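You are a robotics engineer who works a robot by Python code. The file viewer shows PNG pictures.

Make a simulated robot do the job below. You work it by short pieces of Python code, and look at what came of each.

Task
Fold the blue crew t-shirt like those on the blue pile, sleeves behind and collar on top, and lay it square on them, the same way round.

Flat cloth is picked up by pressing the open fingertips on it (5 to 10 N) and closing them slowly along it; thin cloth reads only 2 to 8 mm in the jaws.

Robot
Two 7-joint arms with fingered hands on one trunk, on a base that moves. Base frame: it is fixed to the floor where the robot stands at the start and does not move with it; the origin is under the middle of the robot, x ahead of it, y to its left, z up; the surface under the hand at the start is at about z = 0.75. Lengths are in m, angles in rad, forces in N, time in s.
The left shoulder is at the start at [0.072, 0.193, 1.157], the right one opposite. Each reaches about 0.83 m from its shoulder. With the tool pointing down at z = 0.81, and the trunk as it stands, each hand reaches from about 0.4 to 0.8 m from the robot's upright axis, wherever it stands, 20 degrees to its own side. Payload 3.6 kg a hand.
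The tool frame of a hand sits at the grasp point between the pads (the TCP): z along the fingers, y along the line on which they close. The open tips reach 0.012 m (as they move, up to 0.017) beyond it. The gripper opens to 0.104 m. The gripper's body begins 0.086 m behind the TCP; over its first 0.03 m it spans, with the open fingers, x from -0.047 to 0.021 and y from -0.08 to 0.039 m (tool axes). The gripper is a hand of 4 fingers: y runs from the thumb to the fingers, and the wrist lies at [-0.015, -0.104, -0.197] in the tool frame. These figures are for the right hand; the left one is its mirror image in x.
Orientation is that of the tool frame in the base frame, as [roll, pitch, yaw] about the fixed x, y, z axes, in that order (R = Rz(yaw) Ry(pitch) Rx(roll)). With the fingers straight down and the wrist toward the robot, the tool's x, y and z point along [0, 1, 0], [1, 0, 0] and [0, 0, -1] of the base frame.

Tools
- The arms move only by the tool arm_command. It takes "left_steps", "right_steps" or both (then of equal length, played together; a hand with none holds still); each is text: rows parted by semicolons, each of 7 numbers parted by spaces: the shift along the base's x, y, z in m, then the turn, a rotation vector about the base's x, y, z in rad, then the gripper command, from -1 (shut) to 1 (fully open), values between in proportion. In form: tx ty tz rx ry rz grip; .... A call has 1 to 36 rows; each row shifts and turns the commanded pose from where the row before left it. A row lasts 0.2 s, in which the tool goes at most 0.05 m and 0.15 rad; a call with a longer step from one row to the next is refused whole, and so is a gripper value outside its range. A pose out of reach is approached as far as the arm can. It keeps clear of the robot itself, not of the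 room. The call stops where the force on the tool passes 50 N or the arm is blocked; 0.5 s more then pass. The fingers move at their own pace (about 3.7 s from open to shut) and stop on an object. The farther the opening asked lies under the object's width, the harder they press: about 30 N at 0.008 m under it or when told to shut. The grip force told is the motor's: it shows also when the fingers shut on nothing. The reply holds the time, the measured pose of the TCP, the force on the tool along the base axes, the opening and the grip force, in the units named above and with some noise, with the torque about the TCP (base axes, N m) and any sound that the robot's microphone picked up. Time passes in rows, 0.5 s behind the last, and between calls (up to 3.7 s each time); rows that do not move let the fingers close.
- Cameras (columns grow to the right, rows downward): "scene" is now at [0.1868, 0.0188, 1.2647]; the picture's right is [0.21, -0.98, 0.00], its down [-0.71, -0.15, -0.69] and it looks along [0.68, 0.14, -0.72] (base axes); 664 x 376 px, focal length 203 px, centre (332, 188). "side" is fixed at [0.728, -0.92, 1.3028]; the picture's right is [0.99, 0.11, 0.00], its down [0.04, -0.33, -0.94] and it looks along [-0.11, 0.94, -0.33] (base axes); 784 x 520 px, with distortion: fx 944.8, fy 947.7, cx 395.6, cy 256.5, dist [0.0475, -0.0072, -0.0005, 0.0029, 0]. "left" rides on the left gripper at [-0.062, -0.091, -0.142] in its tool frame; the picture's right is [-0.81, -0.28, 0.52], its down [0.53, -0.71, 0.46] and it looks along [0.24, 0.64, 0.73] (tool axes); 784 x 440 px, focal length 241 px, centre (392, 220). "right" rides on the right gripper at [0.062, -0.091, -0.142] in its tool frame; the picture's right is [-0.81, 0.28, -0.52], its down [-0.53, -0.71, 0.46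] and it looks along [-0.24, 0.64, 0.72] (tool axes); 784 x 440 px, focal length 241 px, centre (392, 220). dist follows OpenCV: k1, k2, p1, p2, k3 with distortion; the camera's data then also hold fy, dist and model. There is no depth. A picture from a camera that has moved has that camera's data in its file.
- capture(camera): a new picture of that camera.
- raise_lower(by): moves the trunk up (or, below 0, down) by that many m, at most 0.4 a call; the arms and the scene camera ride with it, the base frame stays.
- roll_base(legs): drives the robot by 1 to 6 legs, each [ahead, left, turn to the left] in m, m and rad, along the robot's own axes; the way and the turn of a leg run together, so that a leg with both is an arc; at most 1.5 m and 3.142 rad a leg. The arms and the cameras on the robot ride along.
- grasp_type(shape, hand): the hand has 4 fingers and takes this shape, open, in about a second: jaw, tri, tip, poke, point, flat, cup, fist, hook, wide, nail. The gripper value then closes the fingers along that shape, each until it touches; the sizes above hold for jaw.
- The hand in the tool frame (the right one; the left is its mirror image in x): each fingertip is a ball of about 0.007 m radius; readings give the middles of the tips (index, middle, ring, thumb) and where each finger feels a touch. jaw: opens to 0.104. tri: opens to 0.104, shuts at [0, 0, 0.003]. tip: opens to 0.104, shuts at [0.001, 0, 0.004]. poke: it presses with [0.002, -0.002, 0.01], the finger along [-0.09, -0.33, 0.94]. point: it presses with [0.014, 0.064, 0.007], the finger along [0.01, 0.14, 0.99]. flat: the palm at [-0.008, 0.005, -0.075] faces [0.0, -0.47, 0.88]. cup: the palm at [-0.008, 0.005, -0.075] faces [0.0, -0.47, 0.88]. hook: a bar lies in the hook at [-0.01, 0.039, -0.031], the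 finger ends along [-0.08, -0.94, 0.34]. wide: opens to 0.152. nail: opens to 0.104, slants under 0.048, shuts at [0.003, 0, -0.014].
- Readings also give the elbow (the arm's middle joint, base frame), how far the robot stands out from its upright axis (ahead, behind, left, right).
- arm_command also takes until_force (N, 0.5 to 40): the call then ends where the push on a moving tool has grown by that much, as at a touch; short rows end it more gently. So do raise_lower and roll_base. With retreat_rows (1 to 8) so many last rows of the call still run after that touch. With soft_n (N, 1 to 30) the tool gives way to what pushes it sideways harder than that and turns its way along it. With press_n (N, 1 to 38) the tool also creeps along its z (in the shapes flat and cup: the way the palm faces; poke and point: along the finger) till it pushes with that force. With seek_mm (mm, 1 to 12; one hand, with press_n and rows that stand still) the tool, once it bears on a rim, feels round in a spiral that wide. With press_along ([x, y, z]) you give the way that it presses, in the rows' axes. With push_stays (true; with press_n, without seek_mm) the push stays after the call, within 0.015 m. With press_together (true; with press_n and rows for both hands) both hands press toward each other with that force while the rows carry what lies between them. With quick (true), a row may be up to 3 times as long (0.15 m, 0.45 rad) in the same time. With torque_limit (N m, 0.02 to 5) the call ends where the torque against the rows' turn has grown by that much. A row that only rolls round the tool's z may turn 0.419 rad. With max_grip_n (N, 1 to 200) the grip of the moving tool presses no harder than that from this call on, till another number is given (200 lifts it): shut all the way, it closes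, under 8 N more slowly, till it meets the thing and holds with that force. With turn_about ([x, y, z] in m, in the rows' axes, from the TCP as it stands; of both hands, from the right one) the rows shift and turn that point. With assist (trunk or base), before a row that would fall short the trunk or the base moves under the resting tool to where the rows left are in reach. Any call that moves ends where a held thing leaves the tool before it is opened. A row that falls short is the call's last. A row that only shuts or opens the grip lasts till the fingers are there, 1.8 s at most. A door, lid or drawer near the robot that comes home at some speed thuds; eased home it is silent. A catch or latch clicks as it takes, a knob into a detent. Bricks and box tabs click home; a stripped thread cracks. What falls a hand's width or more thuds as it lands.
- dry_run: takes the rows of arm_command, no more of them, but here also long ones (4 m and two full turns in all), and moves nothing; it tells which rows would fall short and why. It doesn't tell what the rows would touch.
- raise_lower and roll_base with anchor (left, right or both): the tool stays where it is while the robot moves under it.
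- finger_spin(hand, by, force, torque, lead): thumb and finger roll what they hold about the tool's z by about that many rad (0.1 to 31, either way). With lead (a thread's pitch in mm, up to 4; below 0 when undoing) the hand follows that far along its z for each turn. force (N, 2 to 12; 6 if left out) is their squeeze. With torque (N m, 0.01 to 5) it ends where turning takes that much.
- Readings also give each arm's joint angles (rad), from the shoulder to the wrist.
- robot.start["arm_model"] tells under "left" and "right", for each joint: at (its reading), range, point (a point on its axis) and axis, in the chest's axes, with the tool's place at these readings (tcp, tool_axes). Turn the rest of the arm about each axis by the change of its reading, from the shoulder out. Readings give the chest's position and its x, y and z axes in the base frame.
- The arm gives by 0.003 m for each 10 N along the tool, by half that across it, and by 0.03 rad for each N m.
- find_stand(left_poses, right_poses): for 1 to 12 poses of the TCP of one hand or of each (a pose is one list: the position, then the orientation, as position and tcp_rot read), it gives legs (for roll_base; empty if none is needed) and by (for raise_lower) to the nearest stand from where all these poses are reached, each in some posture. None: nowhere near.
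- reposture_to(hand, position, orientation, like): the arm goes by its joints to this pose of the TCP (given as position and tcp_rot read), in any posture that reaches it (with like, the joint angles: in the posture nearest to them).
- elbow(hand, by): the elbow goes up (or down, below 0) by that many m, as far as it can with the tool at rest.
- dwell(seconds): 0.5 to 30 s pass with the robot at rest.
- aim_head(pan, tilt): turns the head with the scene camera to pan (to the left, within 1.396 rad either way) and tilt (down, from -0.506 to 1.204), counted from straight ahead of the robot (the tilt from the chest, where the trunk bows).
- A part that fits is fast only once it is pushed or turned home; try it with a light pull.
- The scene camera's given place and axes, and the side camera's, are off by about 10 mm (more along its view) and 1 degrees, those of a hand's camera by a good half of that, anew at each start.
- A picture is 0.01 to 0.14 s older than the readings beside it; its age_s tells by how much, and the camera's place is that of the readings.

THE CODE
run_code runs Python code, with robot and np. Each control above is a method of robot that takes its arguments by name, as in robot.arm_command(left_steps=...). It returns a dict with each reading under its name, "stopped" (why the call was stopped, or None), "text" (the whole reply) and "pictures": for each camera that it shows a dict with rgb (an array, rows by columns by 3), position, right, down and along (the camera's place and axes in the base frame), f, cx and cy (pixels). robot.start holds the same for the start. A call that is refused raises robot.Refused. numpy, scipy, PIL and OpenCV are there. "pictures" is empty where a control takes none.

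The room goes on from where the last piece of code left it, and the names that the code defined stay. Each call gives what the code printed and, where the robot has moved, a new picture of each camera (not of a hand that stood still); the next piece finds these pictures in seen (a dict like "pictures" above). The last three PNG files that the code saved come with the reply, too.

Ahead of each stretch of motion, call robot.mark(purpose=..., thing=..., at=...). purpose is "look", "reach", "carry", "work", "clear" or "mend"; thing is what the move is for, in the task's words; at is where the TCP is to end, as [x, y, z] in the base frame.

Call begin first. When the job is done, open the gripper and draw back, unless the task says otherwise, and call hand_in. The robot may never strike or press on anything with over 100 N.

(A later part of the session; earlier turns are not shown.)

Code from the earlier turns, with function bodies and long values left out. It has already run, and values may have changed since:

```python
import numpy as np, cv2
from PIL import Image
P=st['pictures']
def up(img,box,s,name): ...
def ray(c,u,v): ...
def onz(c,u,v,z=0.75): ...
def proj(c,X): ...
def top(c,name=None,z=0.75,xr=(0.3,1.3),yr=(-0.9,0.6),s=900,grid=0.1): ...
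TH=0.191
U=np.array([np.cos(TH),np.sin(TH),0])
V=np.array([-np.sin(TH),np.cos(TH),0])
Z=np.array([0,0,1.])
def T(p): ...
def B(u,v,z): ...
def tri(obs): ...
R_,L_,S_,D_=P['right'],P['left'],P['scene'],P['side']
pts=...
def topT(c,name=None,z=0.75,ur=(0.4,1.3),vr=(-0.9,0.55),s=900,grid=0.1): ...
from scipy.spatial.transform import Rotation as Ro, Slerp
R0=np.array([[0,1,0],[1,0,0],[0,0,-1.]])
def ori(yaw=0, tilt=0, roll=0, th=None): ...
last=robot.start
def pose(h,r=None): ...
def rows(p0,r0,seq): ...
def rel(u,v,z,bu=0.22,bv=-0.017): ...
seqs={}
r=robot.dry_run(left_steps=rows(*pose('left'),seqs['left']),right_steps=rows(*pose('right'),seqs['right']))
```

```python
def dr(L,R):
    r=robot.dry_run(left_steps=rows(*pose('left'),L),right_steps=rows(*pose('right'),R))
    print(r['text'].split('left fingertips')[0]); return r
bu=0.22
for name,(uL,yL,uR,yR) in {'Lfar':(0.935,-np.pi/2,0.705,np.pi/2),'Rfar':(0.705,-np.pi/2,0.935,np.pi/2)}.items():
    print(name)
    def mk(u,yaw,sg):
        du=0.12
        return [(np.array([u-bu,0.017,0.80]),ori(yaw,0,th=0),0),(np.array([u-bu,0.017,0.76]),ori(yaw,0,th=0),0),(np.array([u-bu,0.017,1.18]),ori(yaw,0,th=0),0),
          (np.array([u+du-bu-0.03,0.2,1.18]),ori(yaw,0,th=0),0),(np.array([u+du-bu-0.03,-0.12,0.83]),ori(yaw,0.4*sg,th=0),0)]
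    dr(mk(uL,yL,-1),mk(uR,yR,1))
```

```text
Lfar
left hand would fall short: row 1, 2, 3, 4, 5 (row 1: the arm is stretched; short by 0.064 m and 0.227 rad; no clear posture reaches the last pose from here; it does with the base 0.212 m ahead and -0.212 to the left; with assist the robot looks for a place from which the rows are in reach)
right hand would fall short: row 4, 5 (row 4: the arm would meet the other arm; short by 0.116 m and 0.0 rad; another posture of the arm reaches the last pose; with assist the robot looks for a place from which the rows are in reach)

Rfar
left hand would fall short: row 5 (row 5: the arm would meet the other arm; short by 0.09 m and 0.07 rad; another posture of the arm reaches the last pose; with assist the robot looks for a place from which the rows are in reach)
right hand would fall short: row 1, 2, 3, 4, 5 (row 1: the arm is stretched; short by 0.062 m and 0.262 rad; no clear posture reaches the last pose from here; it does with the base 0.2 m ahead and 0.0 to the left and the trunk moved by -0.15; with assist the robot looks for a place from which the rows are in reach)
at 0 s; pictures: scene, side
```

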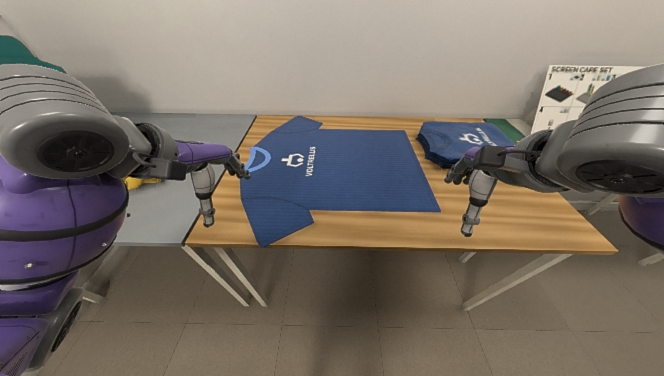

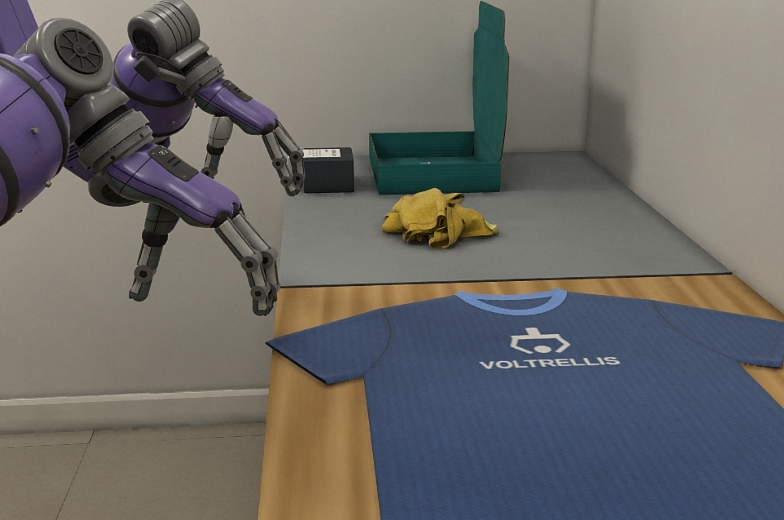

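```python
def show(r):
    global last
    last=r
    print('t',r['time_s'],'stopped',r['stopped'],'base',r['robot x, y, heading'],'out',r['stands out'])
    for h in ('left','right'):
        print(h,T(r[h+'_position']).round(4),'rot',r[h+'_tcp_rot'],'F',T(r[h+'_contact_force']).round(1),'gap',r[h+'_finger_gap'],'gf',r[h+'_finger_force'],'q',r[h+'_joint angles'])
    return r
robot.mark(purpose='reach',thing='blue crew t-shirt',at=B(0.703,0.29,0.76).tolist())
r=show(robot.roll_base(legs=[[0.2,0.003,0.186]]))
r=show(robot.aim_head(pan=-0.05,tilt=0.85))
print(r['text'])
```

```text
t 2.0 stopped None base [0.2014, 0.026, 0.185] out [0.54, 0.26, 0.5, 0.5]
left [0.6051 0.2463 0.9747] rot [-3.138, 0.0, 1.757] F [0.4 0.  0. ] gap 0.1038 gf 0.1 q [0.796, 0.792, 0.117, 2.51, 0.864, -1.955, 0.604]
right [ 0.6677 -0.1667  0.9877] rot [-3.14, 0.0, 1.759] F [ 0.2 -0.1  0.2] gap 0.1038 gf 0.0 q [1.686, 0.904, -1.014, 2.327, 0.923, -1.714, 1.196]
t 3.1 stopped None base [0.2018, 0.0261, 0.185] out [0.54, 0.26, 0.5, 0.5]
left [0.605  0.2463 0.9748] rot [-3.138, 0.0, 1.757] F [ 0.3  0.3 -0.2] gap 0.1038 gf 0.1 q [0.796, 0.792, 0.117, 2.51, 0.864, -1.955, 0.604]
right [ 0.6677 -0.1667  0.988 ] rot [3.142, 0.0, 1.759] F [ 0.1 -0.3  0.3] gap 0.1038 gf 0.1 q [1.686, 0.904, -1.014, 2.327, 0.923, -1.714, 1.196]
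time_s: 3.1
left_position: [0.5472, 0.3567, 0.9748]
left_tcp_rot: [-3.138, 0.0, 1.757]
left_contact_force: [0.2, 0.3, -0.2]
left_wrist_torque: [-0.05, 0.01, -0.02]
left_finger_gap: 0.1038
left_finger_force: 0.1
left_shape: jaw
left_fingertips: [[-0.0054, 0.0581, 0.0025], [0.0111, 0.0589, 0.0041], [0.0279, 0.0598, 0.0004], [0.0003, -0.059, 0.0017]]
left_joint angles: [0.796, 0.792, 0.117, 2.51, 0.864, -1.955, 0.604]
left_elbow: [0.283, 0.462, 0.957]
right_position: [0.6872, -0.0369, 0.988]
right_tcp_rot: [3.142, 0.0, 1.759]
right_contact_force: [0.2, -0.3, 0.3]
right_wrist_torque: [0.03, 0.04, 0.03]
right_finger_gap: 0.1038
right_finger_force: 0.1
right_shape: jaw
right_fingertips: [[0.0058, 0.0577, 0.0027], [-0.0112, 0.0594, 0.0038], [-0.0277, 0.0595, -0.0002], [0.0002, -0.0593, 0.0021]]
right_joint angles: [1.686, 0.904, -1.014, 2.327, 0.923, -1.714, 1.196]
right_elbow: [0.55, -0.342, 1.09]
trunk travel left (down, up): [-0.39, 0.146]
robot x, y, heading: [0.2018, 0.0261, 0.185]
stands out: [0.54, 0.26, 0.5, 0.5]
chest position: [0.2553, 0.0319, 1.1664]
chest axes: [[0.8591, 0.1636, -0.485], [-0.187, 0.9824, 0.0], [0.4764, 0.0907, 0.8745]]
head pan, tilt: [-0.049, 0.848]
at 3 s; pictures: scene, right, left, side
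```

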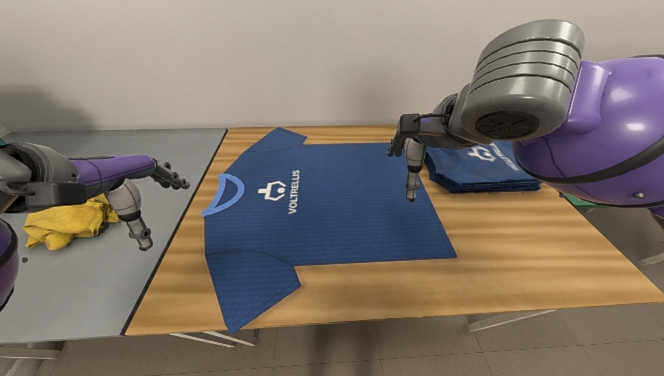

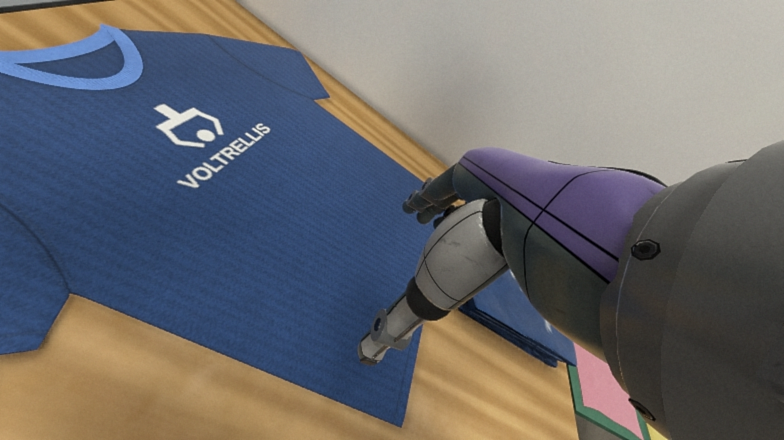

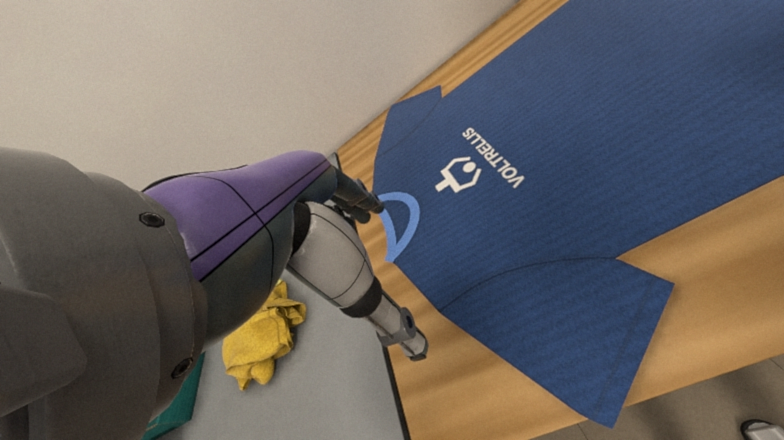

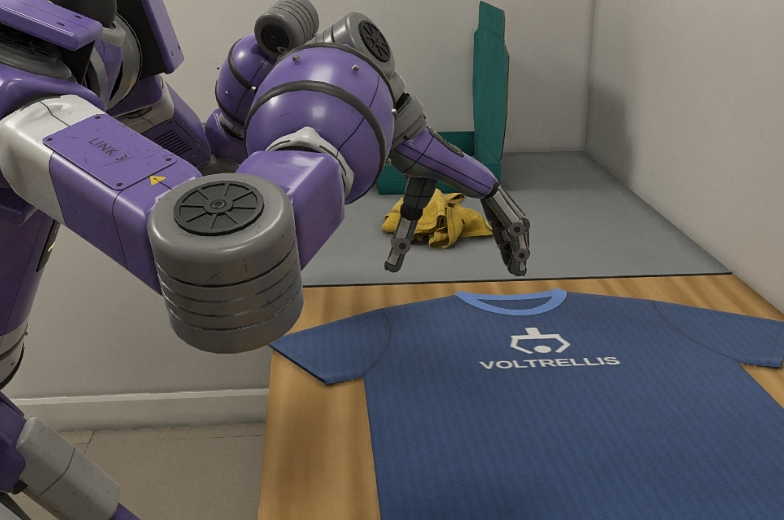

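```python
P1={k:v for k,v in seen.items()}
a=topT(seen['left'],None,ur=(0.4,1.0),vr=(-0.1,0.45),s=1200,grid=0.05)
b=topT(seen['right'],None,ur=(0.4,1.0),vr=(-0.8,-0.1),s=1200,grid=0.05)
Image.fromarray(np.hstack([a,b])).save('a.png')
topT(seen['scene'],'b.png');
up(seen['right']['rgb'],(440,280,620,400),7,'c.png')
```

```text
at 3 s; pictures: a.png, b.png, c.png
```

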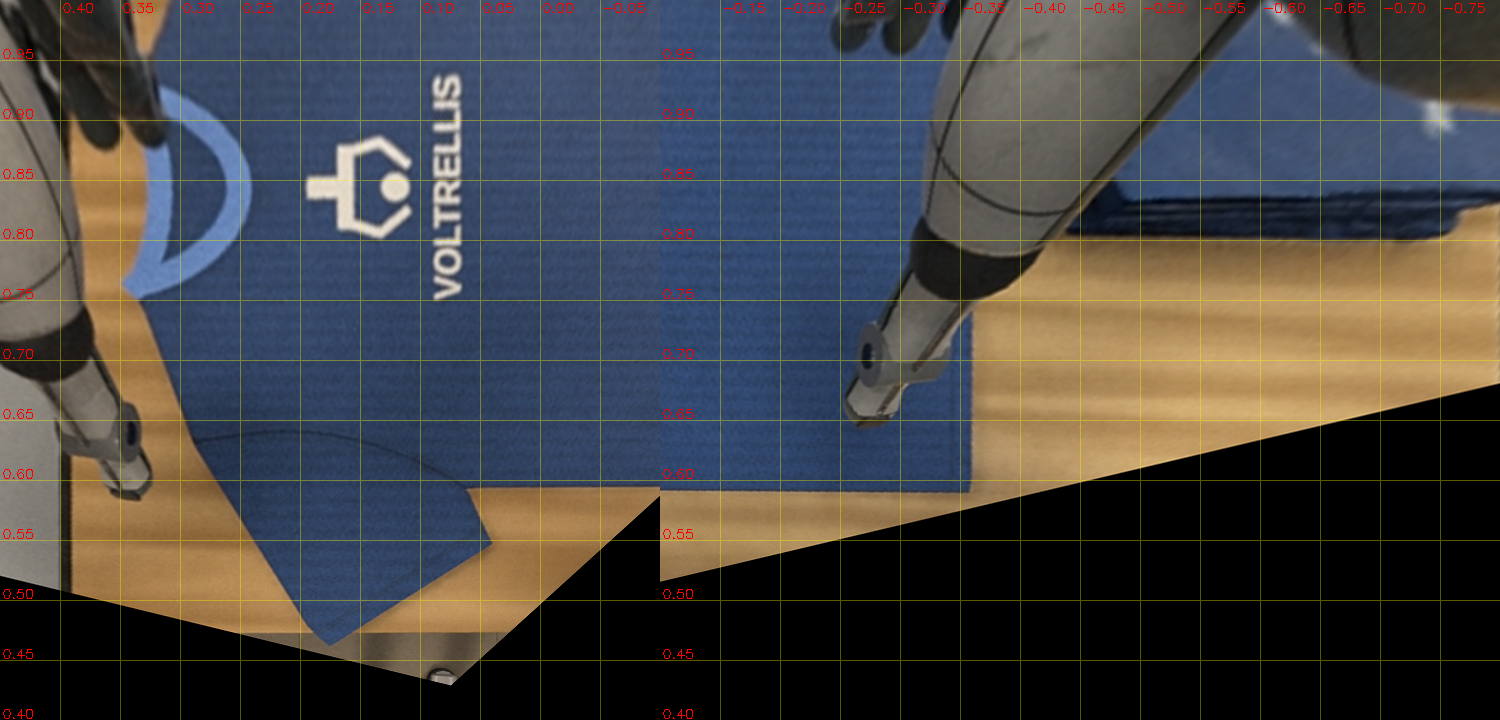

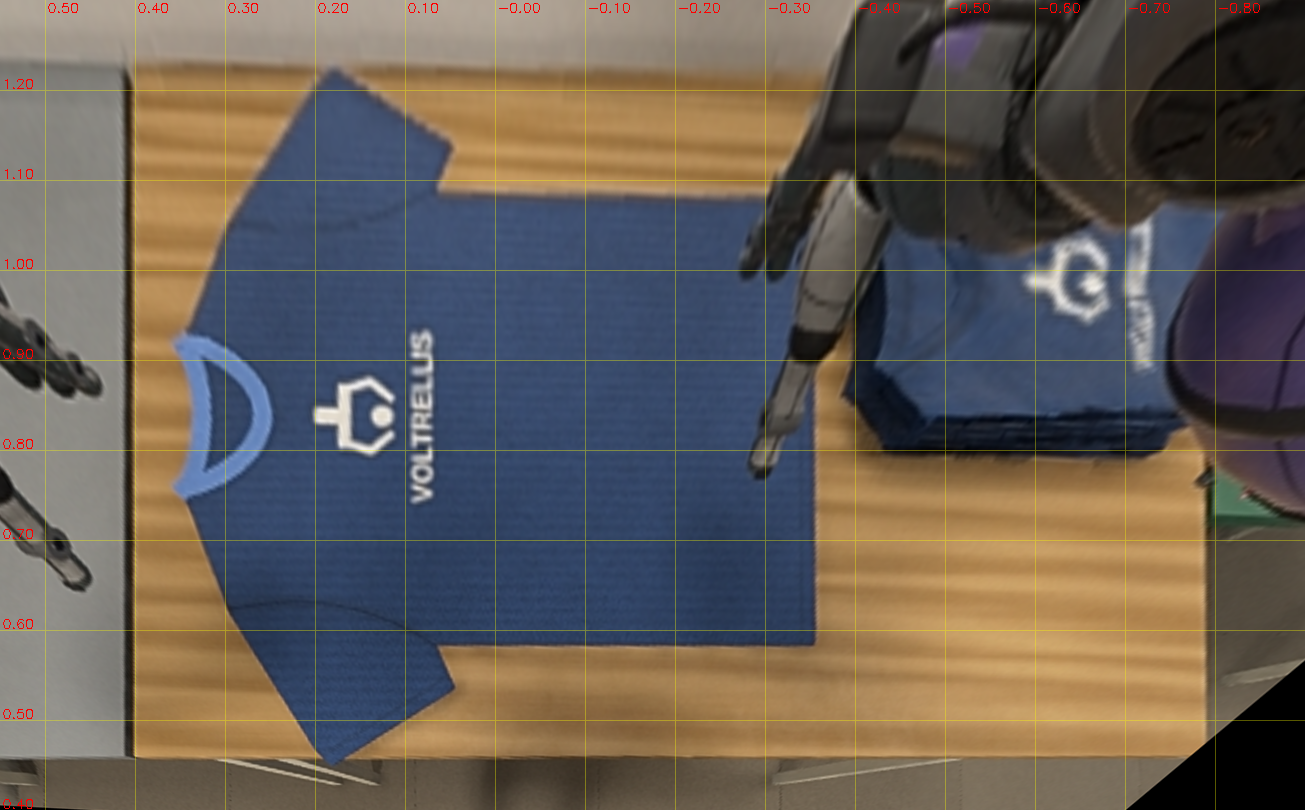

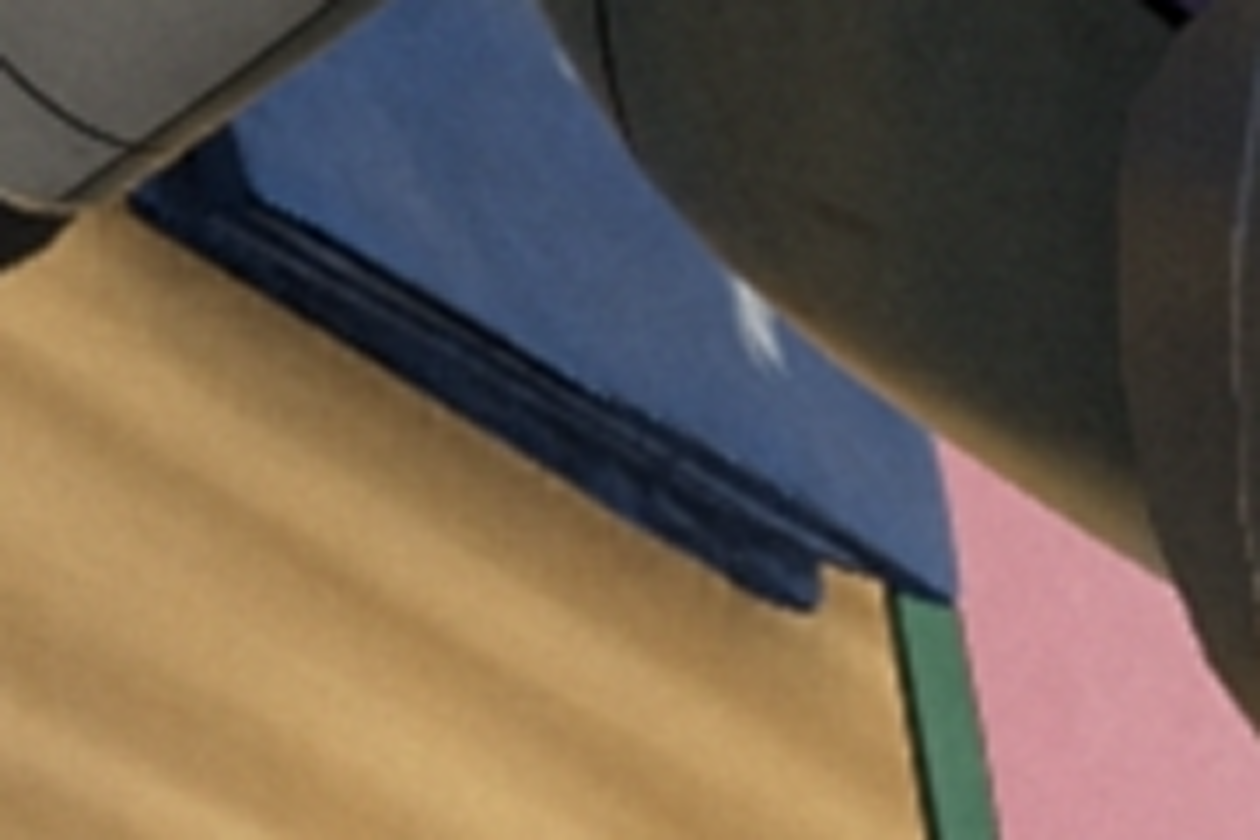

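```python
ims=[]
for z in (0.785,0.795,0.805):
    ims.append(np.vstack([topT(c,None,z=z,ur=(0.75,1.12),vr=(-0.8,-0.35),s=1100,grid=0.05) for c in (P['scene'],P1['scene'],P1['right'])]))
Image.fromarray(np.hstack(ims)).save('a.png')
```

```text
at 3 s; pictures: a.png
```

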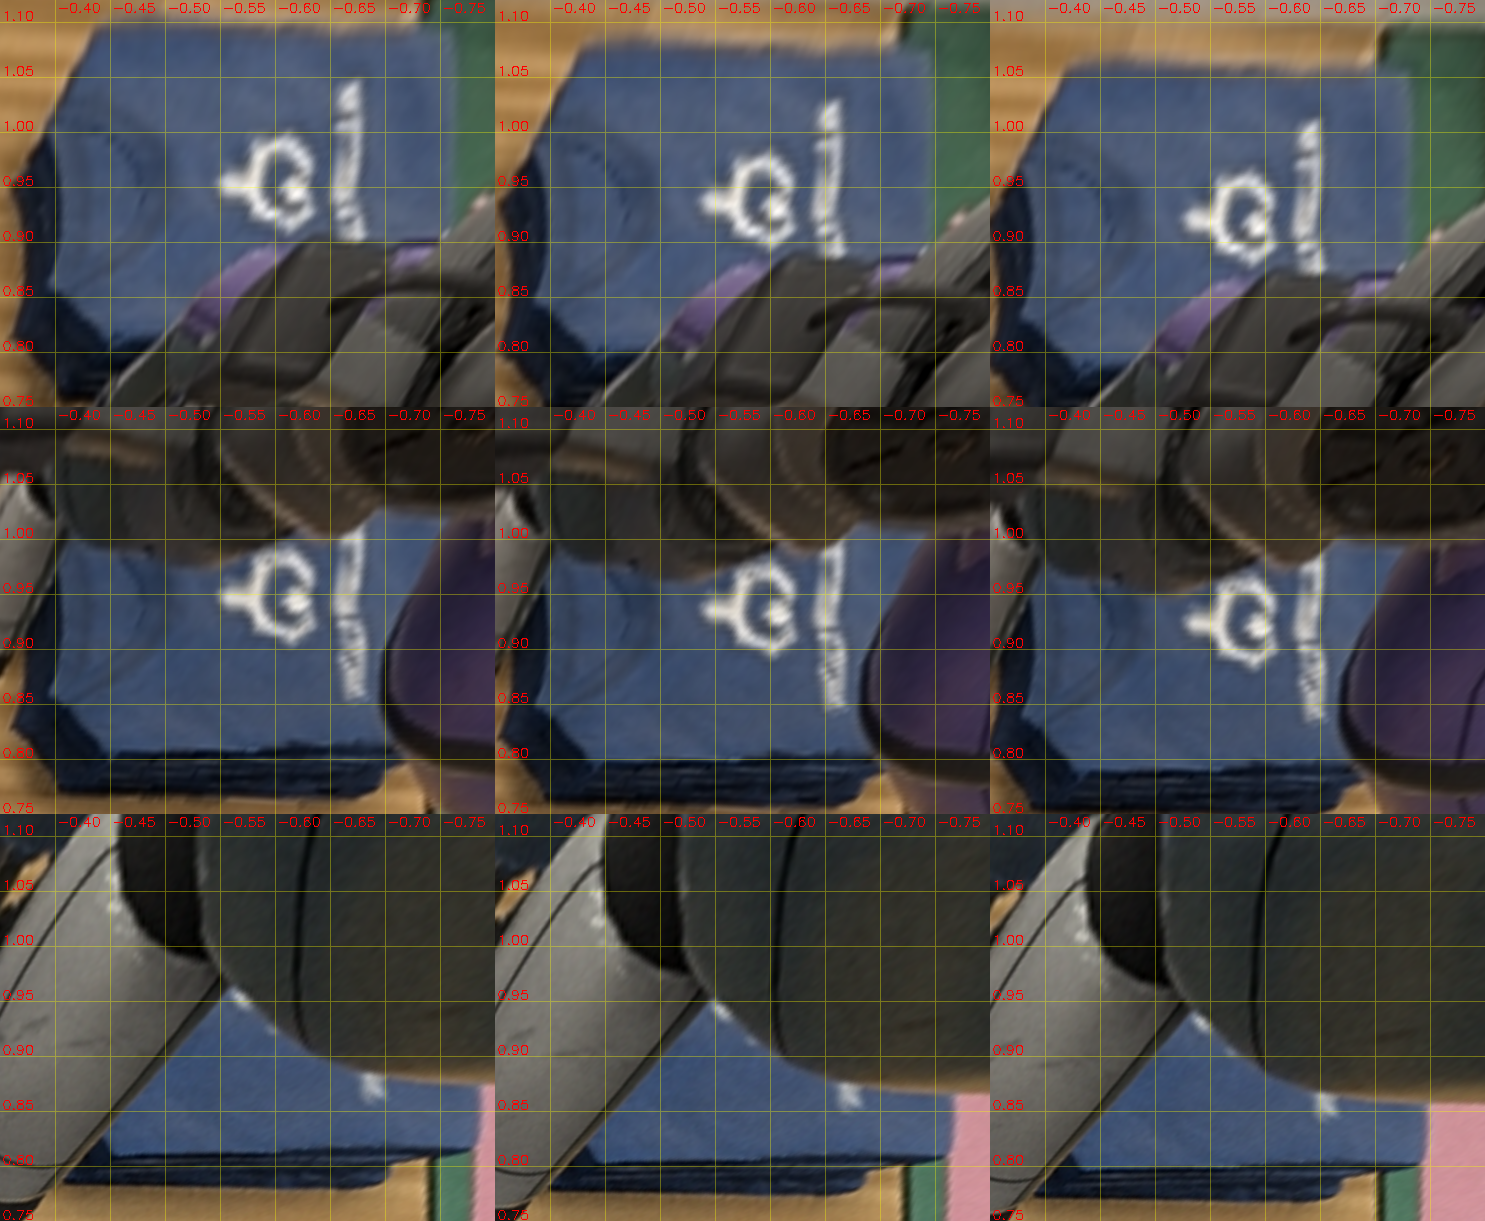

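```python
from scipy.interpolate import PchipInterpolator, CubicSpline
G={'left':1.0,'right':1.0}
def gv(gap): return float(np.clip(2*gap/0.104-1,-1,1))
def ease(n,a=0.2):
    t=np.linspace(0,1,2001); w=np.minimum(1,np.minimum(t,1-t)/a+0.05) if a>0 else np.ones_like(t); s=np.cumsum(w); s=(s-s[0])/(s[-1]-s[0])
    return np.interp(np.arange(1,n+1)/n,t,s)
def plan(way,n,a=0.2,start=None,wrot=0.25):
    """way: hand -> list of (pT, rot, grip) in table axes; same number of waypoints for both hands"""
    data={};ds=None
    for h,w in way.items():
        p0,r0=start[h][:2] if start else pose(h)
        ps=np.array([p0]+[B(*x[0]) for x in w]); rs=[r0]+[x[1] for x in w]; gs=[G[h]]+[x[2] for x in w]
        d=np.array([max(np.linalg.norm(ps[i+1]-ps[i]),wrot*(rs[i+1]*rs[i].inv()).magnitude(),1e-4) for i in range(len(w))])
        ds=d if ds is None else np.maximum(ds,d); data[h]=(ps,rs,gs)
    k=np.r_[0,np.cumsum(ds)];k/=k[-1]; s=np.clip(ease(n,a),0,1); out={}
    for h,(ps,rs,gs) in data.items():
        pp=PchipInterpolator(k,ps)(s) if len(k)>2 else ps[0]+s[:,None]*(ps[1]-ps[0])
        rr=Slerp(k,Ro.concatenate(rs))(s); gg=np.interp(s,k,gs)
        out[h]=(ps[0],rs[0],[(pp[i],rr[i],gg[i]) for i in range(n)])
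    return out
def kw(pl): return {h+'_steps':rows(*v) for h,v in pl.items()}
def go(way,n,a=0.2,dry=False,hold=0,**k):
    pl=plan(way,n,a)
    for h in pl: pl[h][2].extend([pl[h][2][-1]]*hold)
    d=robot.dry_run(**kw(pl)); ok='every row is in reach' in d['text']
    if dry or not ok:
        print('DRY',d['text'].split('left fingertips')[0].split('right fingertips')[0]); return None
    r=robot.arm_command(**kw(pl),**k)
    for h in way: G[h]=way[h][-1][2]
    return show(r)
UF=0.702; VL=0.283; VR=-0.328
g6=gv(0.06)
robot.mark(purpose='reach',thing='blue crew t-shirt',at=B(UF,VL,0.76).tolist())
r=go({'left':[((UF-0.01,VL-0.003,0.85),ori(),g6),((UF,VL,0.782),ori(),g6)],'right':[((UF-0.004,VR+0.015,0.85),ori(),g6),((UF,VR,0.782),ori(),g6)]},12)
print(r['left_fingertips'],r['right_fingertips'])
```

```text
t 6.0 stopped None base [0.2018, 0.0261, 0.185] out [0.57, 0.26, 0.48, 0.55]
left [0.702  0.2833 0.7821] rot [3.14, 0.002, 1.766] F [-0.1  0.2 -0.5] gap 0.0594 gf 0.1 q [0.602, 0.766, -0.182, 1.936, 0.546, -1.203, 0.415]
right [ 0.702  -0.3277  0.7818] rot [3.142, -0.002, 1.759] F [-0.1  0.   0.2] gap 0.06 gf 0.0 q [1.208, 1.223, -1.131, 1.916, 0.648, -0.848, 0.944]
[[-0.0064, 0.0372, 0.0047], [0.011, 0.0366, 0.0037], [0.0266, 0.0386, -0.001], [0.0001, -0.0388, 0.0032]] [[0.0053, 0.0372, 0.0037], [-0.0111, 0.0372, 0.0035], [-0.027, 0.0382, -0.0004], [-0.0002, -0.0373, 0.0031]]
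at 6 s; pictures: scene, right, left, side
```

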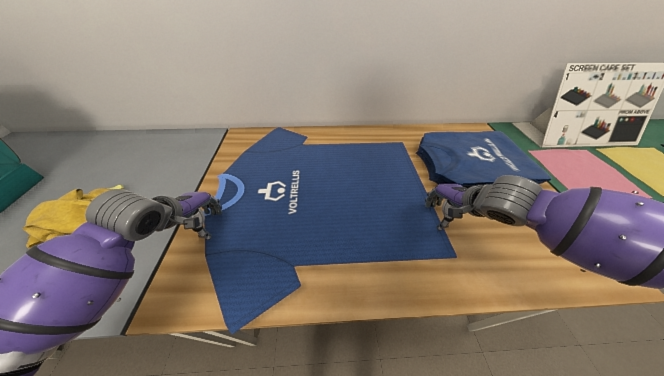

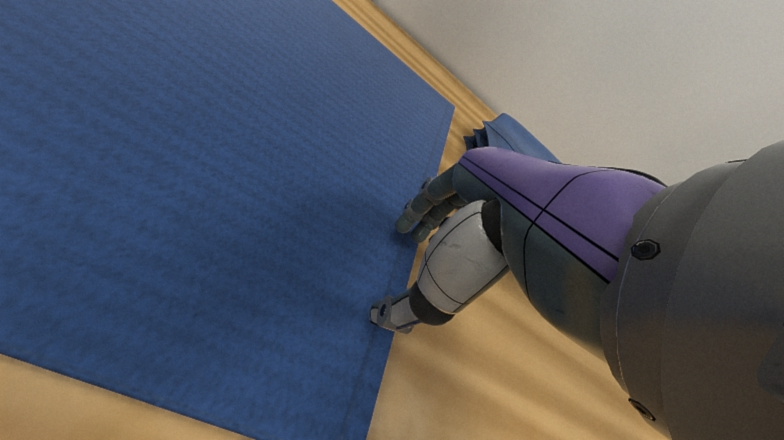

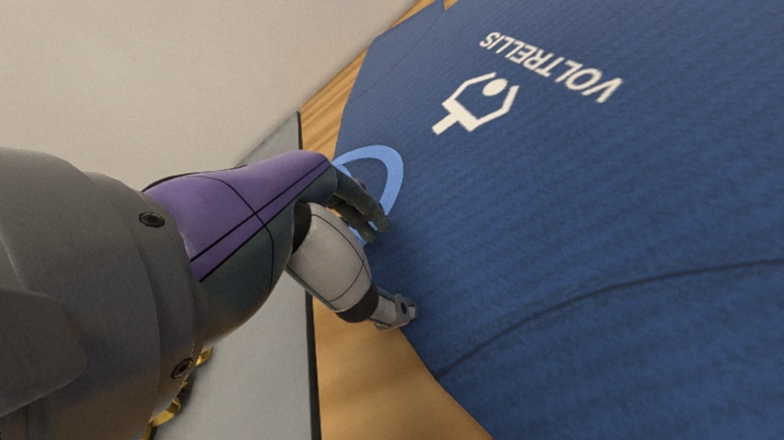

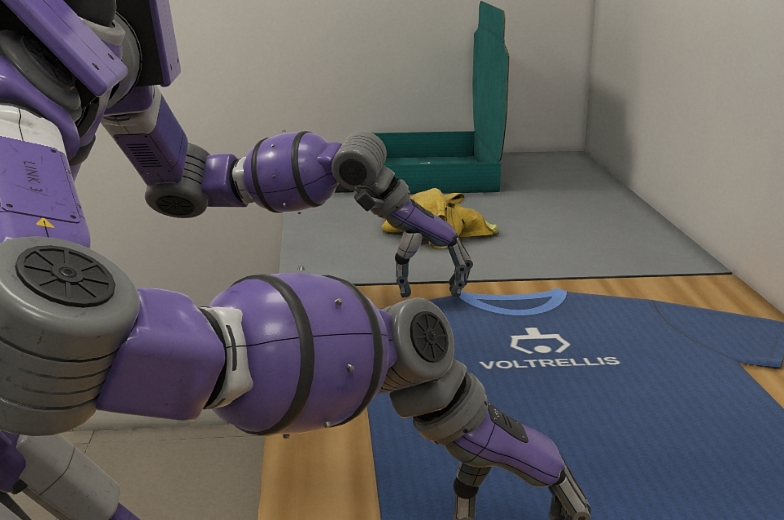

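```python
P2=dict(seen)
def tips(h,r=None):
    r=r or last; p,R=pose(h,r); return np.array([T(p+R.apply(t)) for t in r[h+'_fingertips']])
def topmark(c,ur,vr,s,pts,z=0.752,grid=0.02):
    im=topT(c,None,z=z,ur=ur,vr=vr,s=s,grid=grid)
    for p in pts: cv2.circle(im,(int((vr[1]-p[1])*s),int((ur[1]-p[0])*s)),int(0.007*s),(255,0,0),1)
    return im
a=topmark(seen['left'],(0.57,0.87),(0.16,0.40),2800,tips('left'))
b=topmark(seen['right'],(0.57,0.87),(-0.42,-0.18),2800,tips('right'))
Image.fromarray(np.hstack([a,b])).save('a.png')
topT(seen['scene'],'b.png',z=0.793,ur=(0.7,1.2),vr=(-0.85,-0.3),s=1600,grid=0.05);
```

```text
at 6 s; pictures: a.png, b.png
```

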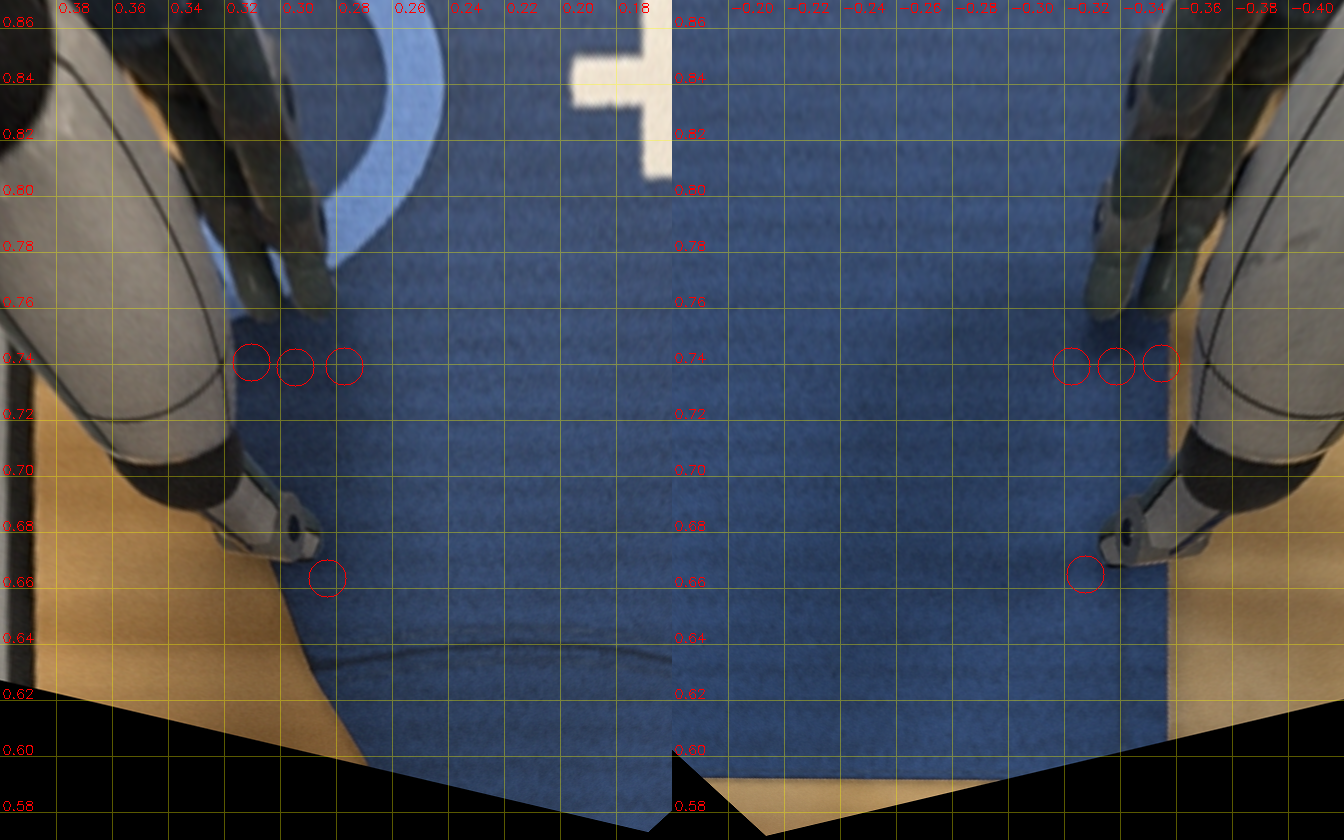

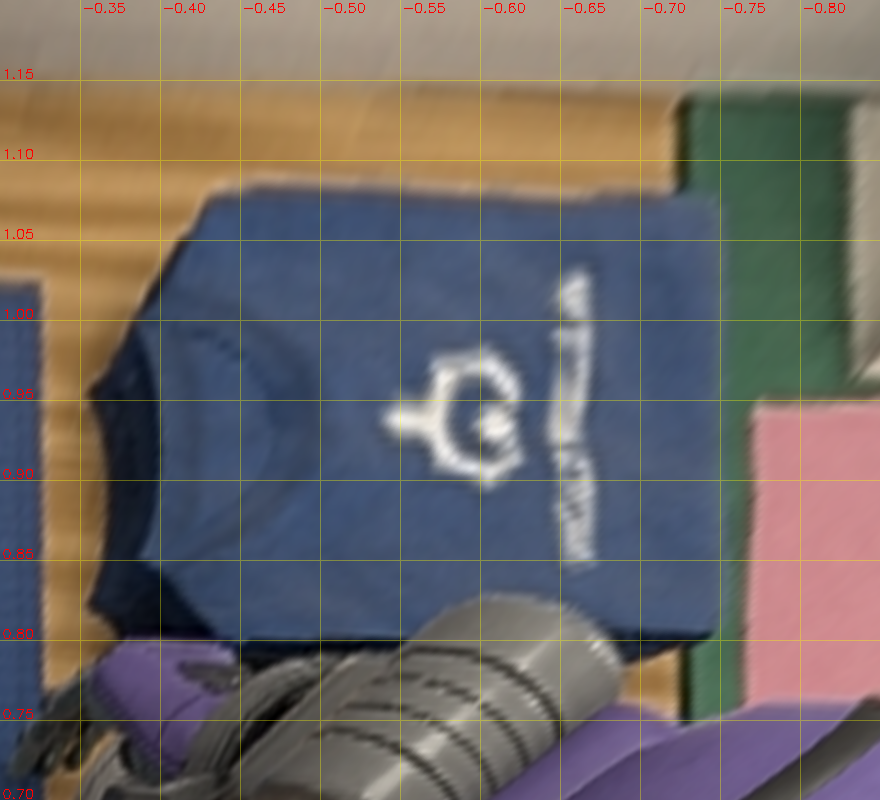

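```python
robot.mark(purpose='reach',thing='blue crew t-shirt',at=B(UF,VL,0.76).tolist())
s='; '.join(['0 0 -0.004 0 0 0 %.3f'%g6]*7)
r=show(robot.arm_command(left_steps=s,right_steps=s,until_force=3))
print(r['text'][:900])
```

```text
t 7.8 stopped stopped in row 7 (left hand): the force on the tool changed by as much as was asked; the commanded pose now lies on the row's line, as far along as the tool got base [0.2018, 0.0261, 0.185] out [0.57, 0.26, 0.48, 0.54]
left [0.7018 0.2831 0.7631] rot [3.138, 0.002, 1.766] F [0.2 0.3 0.9] gap 0.0597 gf 0.1 q [0.585, 0.747, -0.195, 1.897, 0.52, -1.152, 0.405]
right [ 0.7021 -0.3282  0.7638] rot [3.142, 0.0, 1.759] F [ 0.2 -0.   1. ] gap 0.0609 gf 0.1 q [1.175, 1.197, -1.134, 1.878, 0.607, -0.817, 0.956]
time_s: 7.8
left_position: [0.6353, 0.4112, 0.7631]
left_tcp_rot: [3.138, 0.002, 1.766]
left_contact_force: [0.1, 0.3, 0.9]
left_wrist_torque: [0.0, -0.07, 0.0]
left_finger_gap: 0.0597
left_finger_force: 0.1
left_shape: jaw
left_fingertips: [[-0.0064, 0.0372, 0.0047], [0.011, 0.0366, 0.0037], [0.0266, 0.0386, -0.001], [0.0001, -0.0388, 0.0032]]
left_joint angles: [0.585, 0.747, -0.195, 1.897, 0.52, -1.152, 0.405]
left_elbow: [0.244, 0.437, 0.928]
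right_position: [0.7516, -0.189, 0.7638]
right_tcp_rot: [3.142, 0.0, 1.759]
right_contact_force: [0.2, 0.0, 1.0]
right_wrist_torque: [0.01, -0.01, 0.01]
right_finger_gap: 0.0609
right_finger_force: 0.1
right_shape: jaw
right_fingertips: [[0.0053, 0.0372, 0.0037], [-0.0111, 0.0372, 0.0035], [-0.027, 0.0382, -0.0004], [-0.0002, -0.0373, 0.0031]]
right_joint angles: [1.175, 1.197, -1.134, 1.878, 0.607, -0.817, 0.956]
right_elbow: [0.455, -0.412, 1.
at 8 s; pictures: scene, right, left, side
```

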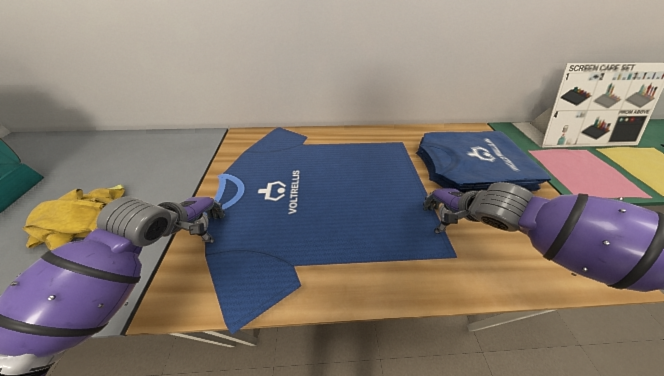

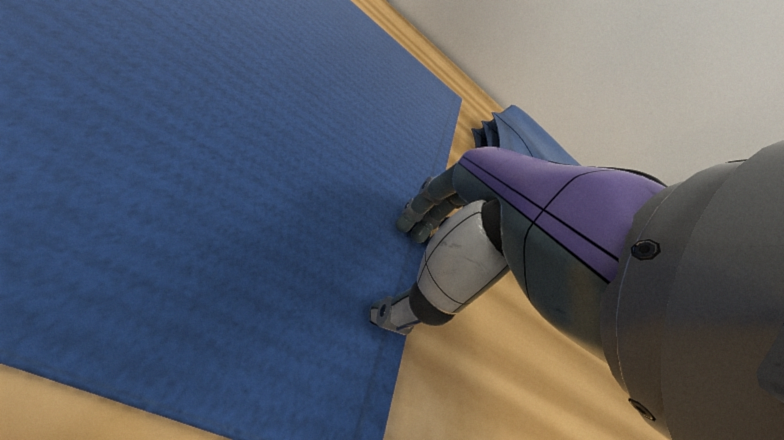

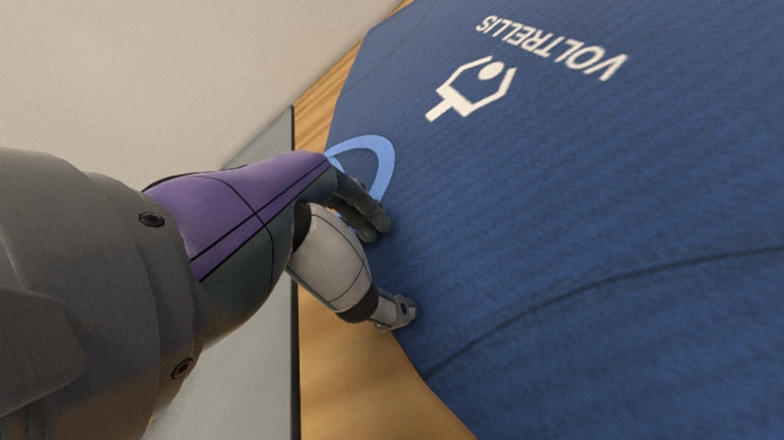

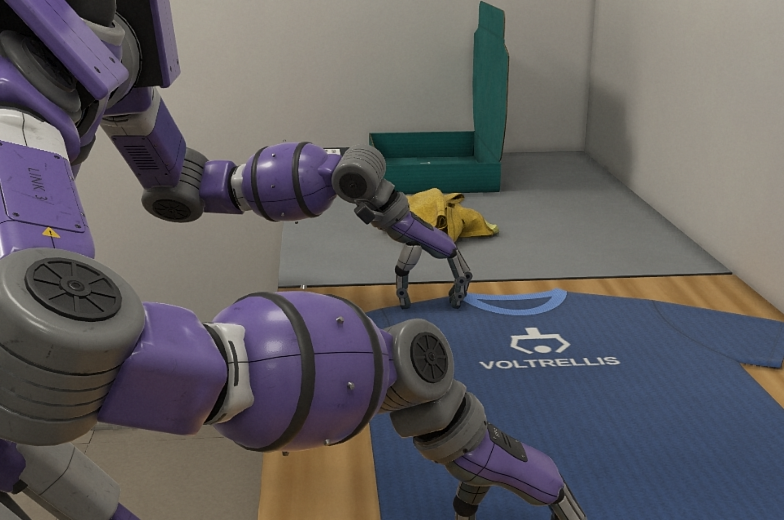

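```python
robot.mark(purpose='work',thing='blue crew t-shirt',at=B(UF,VL,0.762).tolist())
gs=[g6]*4+list(np.linspace(g6,-1,13)[1:])+[-1]*2
s='; '.join('0 0 0 0 0 0 %.3f'%g for g in gs)
r=show(robot.arm_command(left_steps=s,right_steps=s,press_n=7))
G['left']=G['right']=-1
print(r['text'])
```

```text
t 15.1 stopped None base [0.2018, 0.0262, 0.185] out [0.55, 0.26, 0.48, 0.54]
left [0.7021 0.284  0.7616] rot [3.133, 0.002, 1.766] F [-0.3  0.3  8.4] gap 0.0084 gf 30.3 q [0.579, 0.744, -0.194, 1.892, 0.517, -1.14, 0.403]
right [ 0.7023 -0.3265  0.7623] rot [3.136, -0.003, 1.761] F [-0.   1.4  7. ] gap 0.0064 gf 30.3 q [1.166, 1.192, -1.127, 1.874, 0.599, -0.81, 0.96]
time_s: 15.1
left_position: [0.6354, 0.4121, 0.7616]
left_tcp_rot: [3.133, 0.002, 1.766]
left_contact_force: [-0.3, 0.2, 8.4]
left_mean force: [0.68, -0.01, 6.72]
left_wrist_torque: [0.04, -0.11, 0.01]
left_finger_gap: 0.0084
left_finger_force: 30.3
left_shape: jaw
left_fingertips: [[-0.0028, 0.0122, 0.0037], [0.0123, 0.0123, 0.0033], [0.0274, 0.0071, 0.0006], [-0.0009, -0.0029, 0.0004]]
left_joint angles: [0.579, 0.744, -0.194, 1.892, 0.517, -1.14, 0.403]
left_elbow: [0.243, 0.437, 0.927]
right_position: [0.7515, -0.1872, 0.7623]
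right_tcp_rot: [3.136, -0.003, 1.761]
right_contact_force: [-0.3, 1.4, 7.0]
right_mean force: [0.3, 0.2, 6.67]
right_wrist_torque: [0.07, -0.04, 0.04]
right_finger_gap: 0.0064
right_finger_force: 30.3
right_shape: jaw
right_fingertips: [[0.0055, 0.0091, 0.0033], [-0.0106, 0.0102, 0.0034], [-0.0262, 0.0061, 0.0013], [0.0008, -0.0048, 0.001]]
right_joint angles: [1.166, 1.192, -1.127, 1.874, 0.599, -0.81, 0.96]
right_elbow: [0.455, -0.411, 1.055]
left joints allow a turn about the tool's z of: [3.316, -3.665]
right joints allow a turn about the tool's z of: [2.443, -0.349]
trunk travel left (down, up): [-0.391, 0.145]
robot x, y, heading: [0.2018, 0.0262, 0.185]
stands out: [0.55, 0.26, 0.48, 0.54]
chest position: [0.2541, 0.0319, 1.1674]
chest axes: [[0.8601, 0.1639, -0.4831], [-0.1873, 0.9823, -0.0002], [0.4745, 0.0906, 0.8756]]
head pan, tilt: [-0.049, 0.848]
at 15 s; pictures: scene, right, left, side
```

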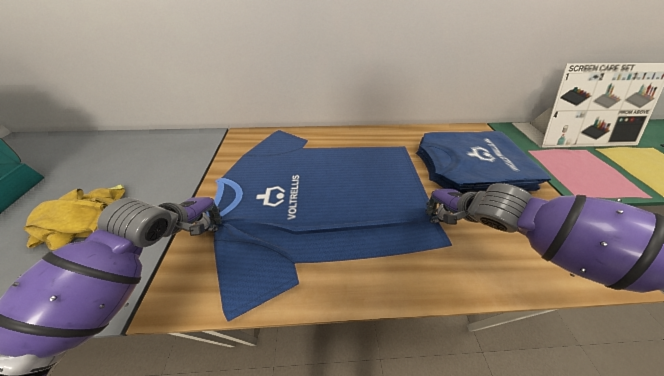

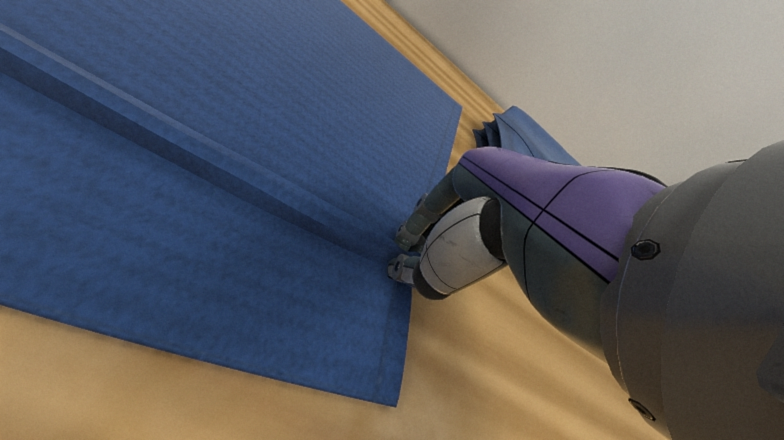

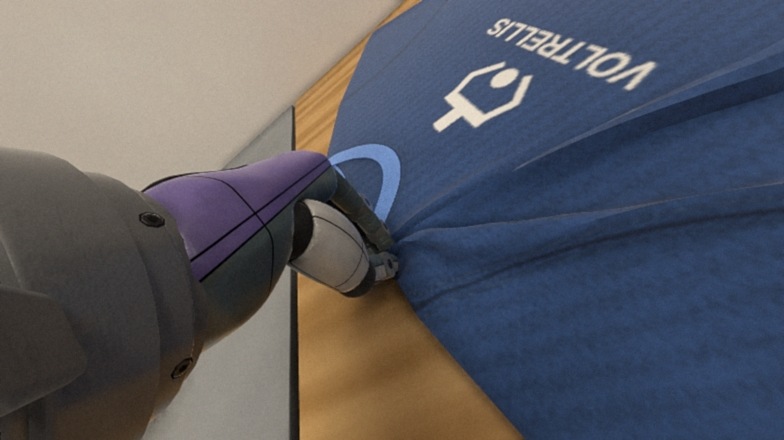

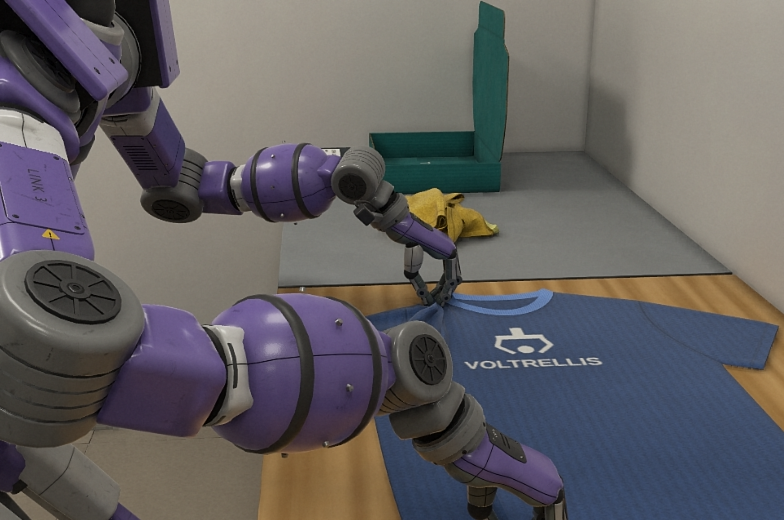

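```python
VL=0.286;VR=-0.329
robot.mark(purpose='work',thing='blue crew t-shirt',at=B(0.67,VL,1.04).tolist())
r=go({h:[((0.702,v,0.86),ori(0,0.0),-1),((0.67,v,1.04),ori(0,0.15),-1)] for h,v in (('left',VL),('right',VR))},14)
```

```text
t 18.6 stopped None base [0.2018, 0.0261, 0.185] out [0.52, 0.26, 0.53, 0.57]
left [0.669  0.2847 1.0358] rot [3.0, 0.002, 1.761] F [ 0.2 -0.4 -0.4] gap 0.0064 gf 30.2 q [0.967, 0.986, 0.059, 2.307, 0.955, -1.723, 0.574]
right [ 0.6696 -0.3301  1.0368] rot [3.0, 0.002, 1.761] F [ 0.   0.6 -0.4] gap 0.0055 gf 30.2 q [1.51, 1.51, -0.761, 2.285, 1.15, -1.211, 0.819]
at 19 s; pictures: scene, right, left, side
```

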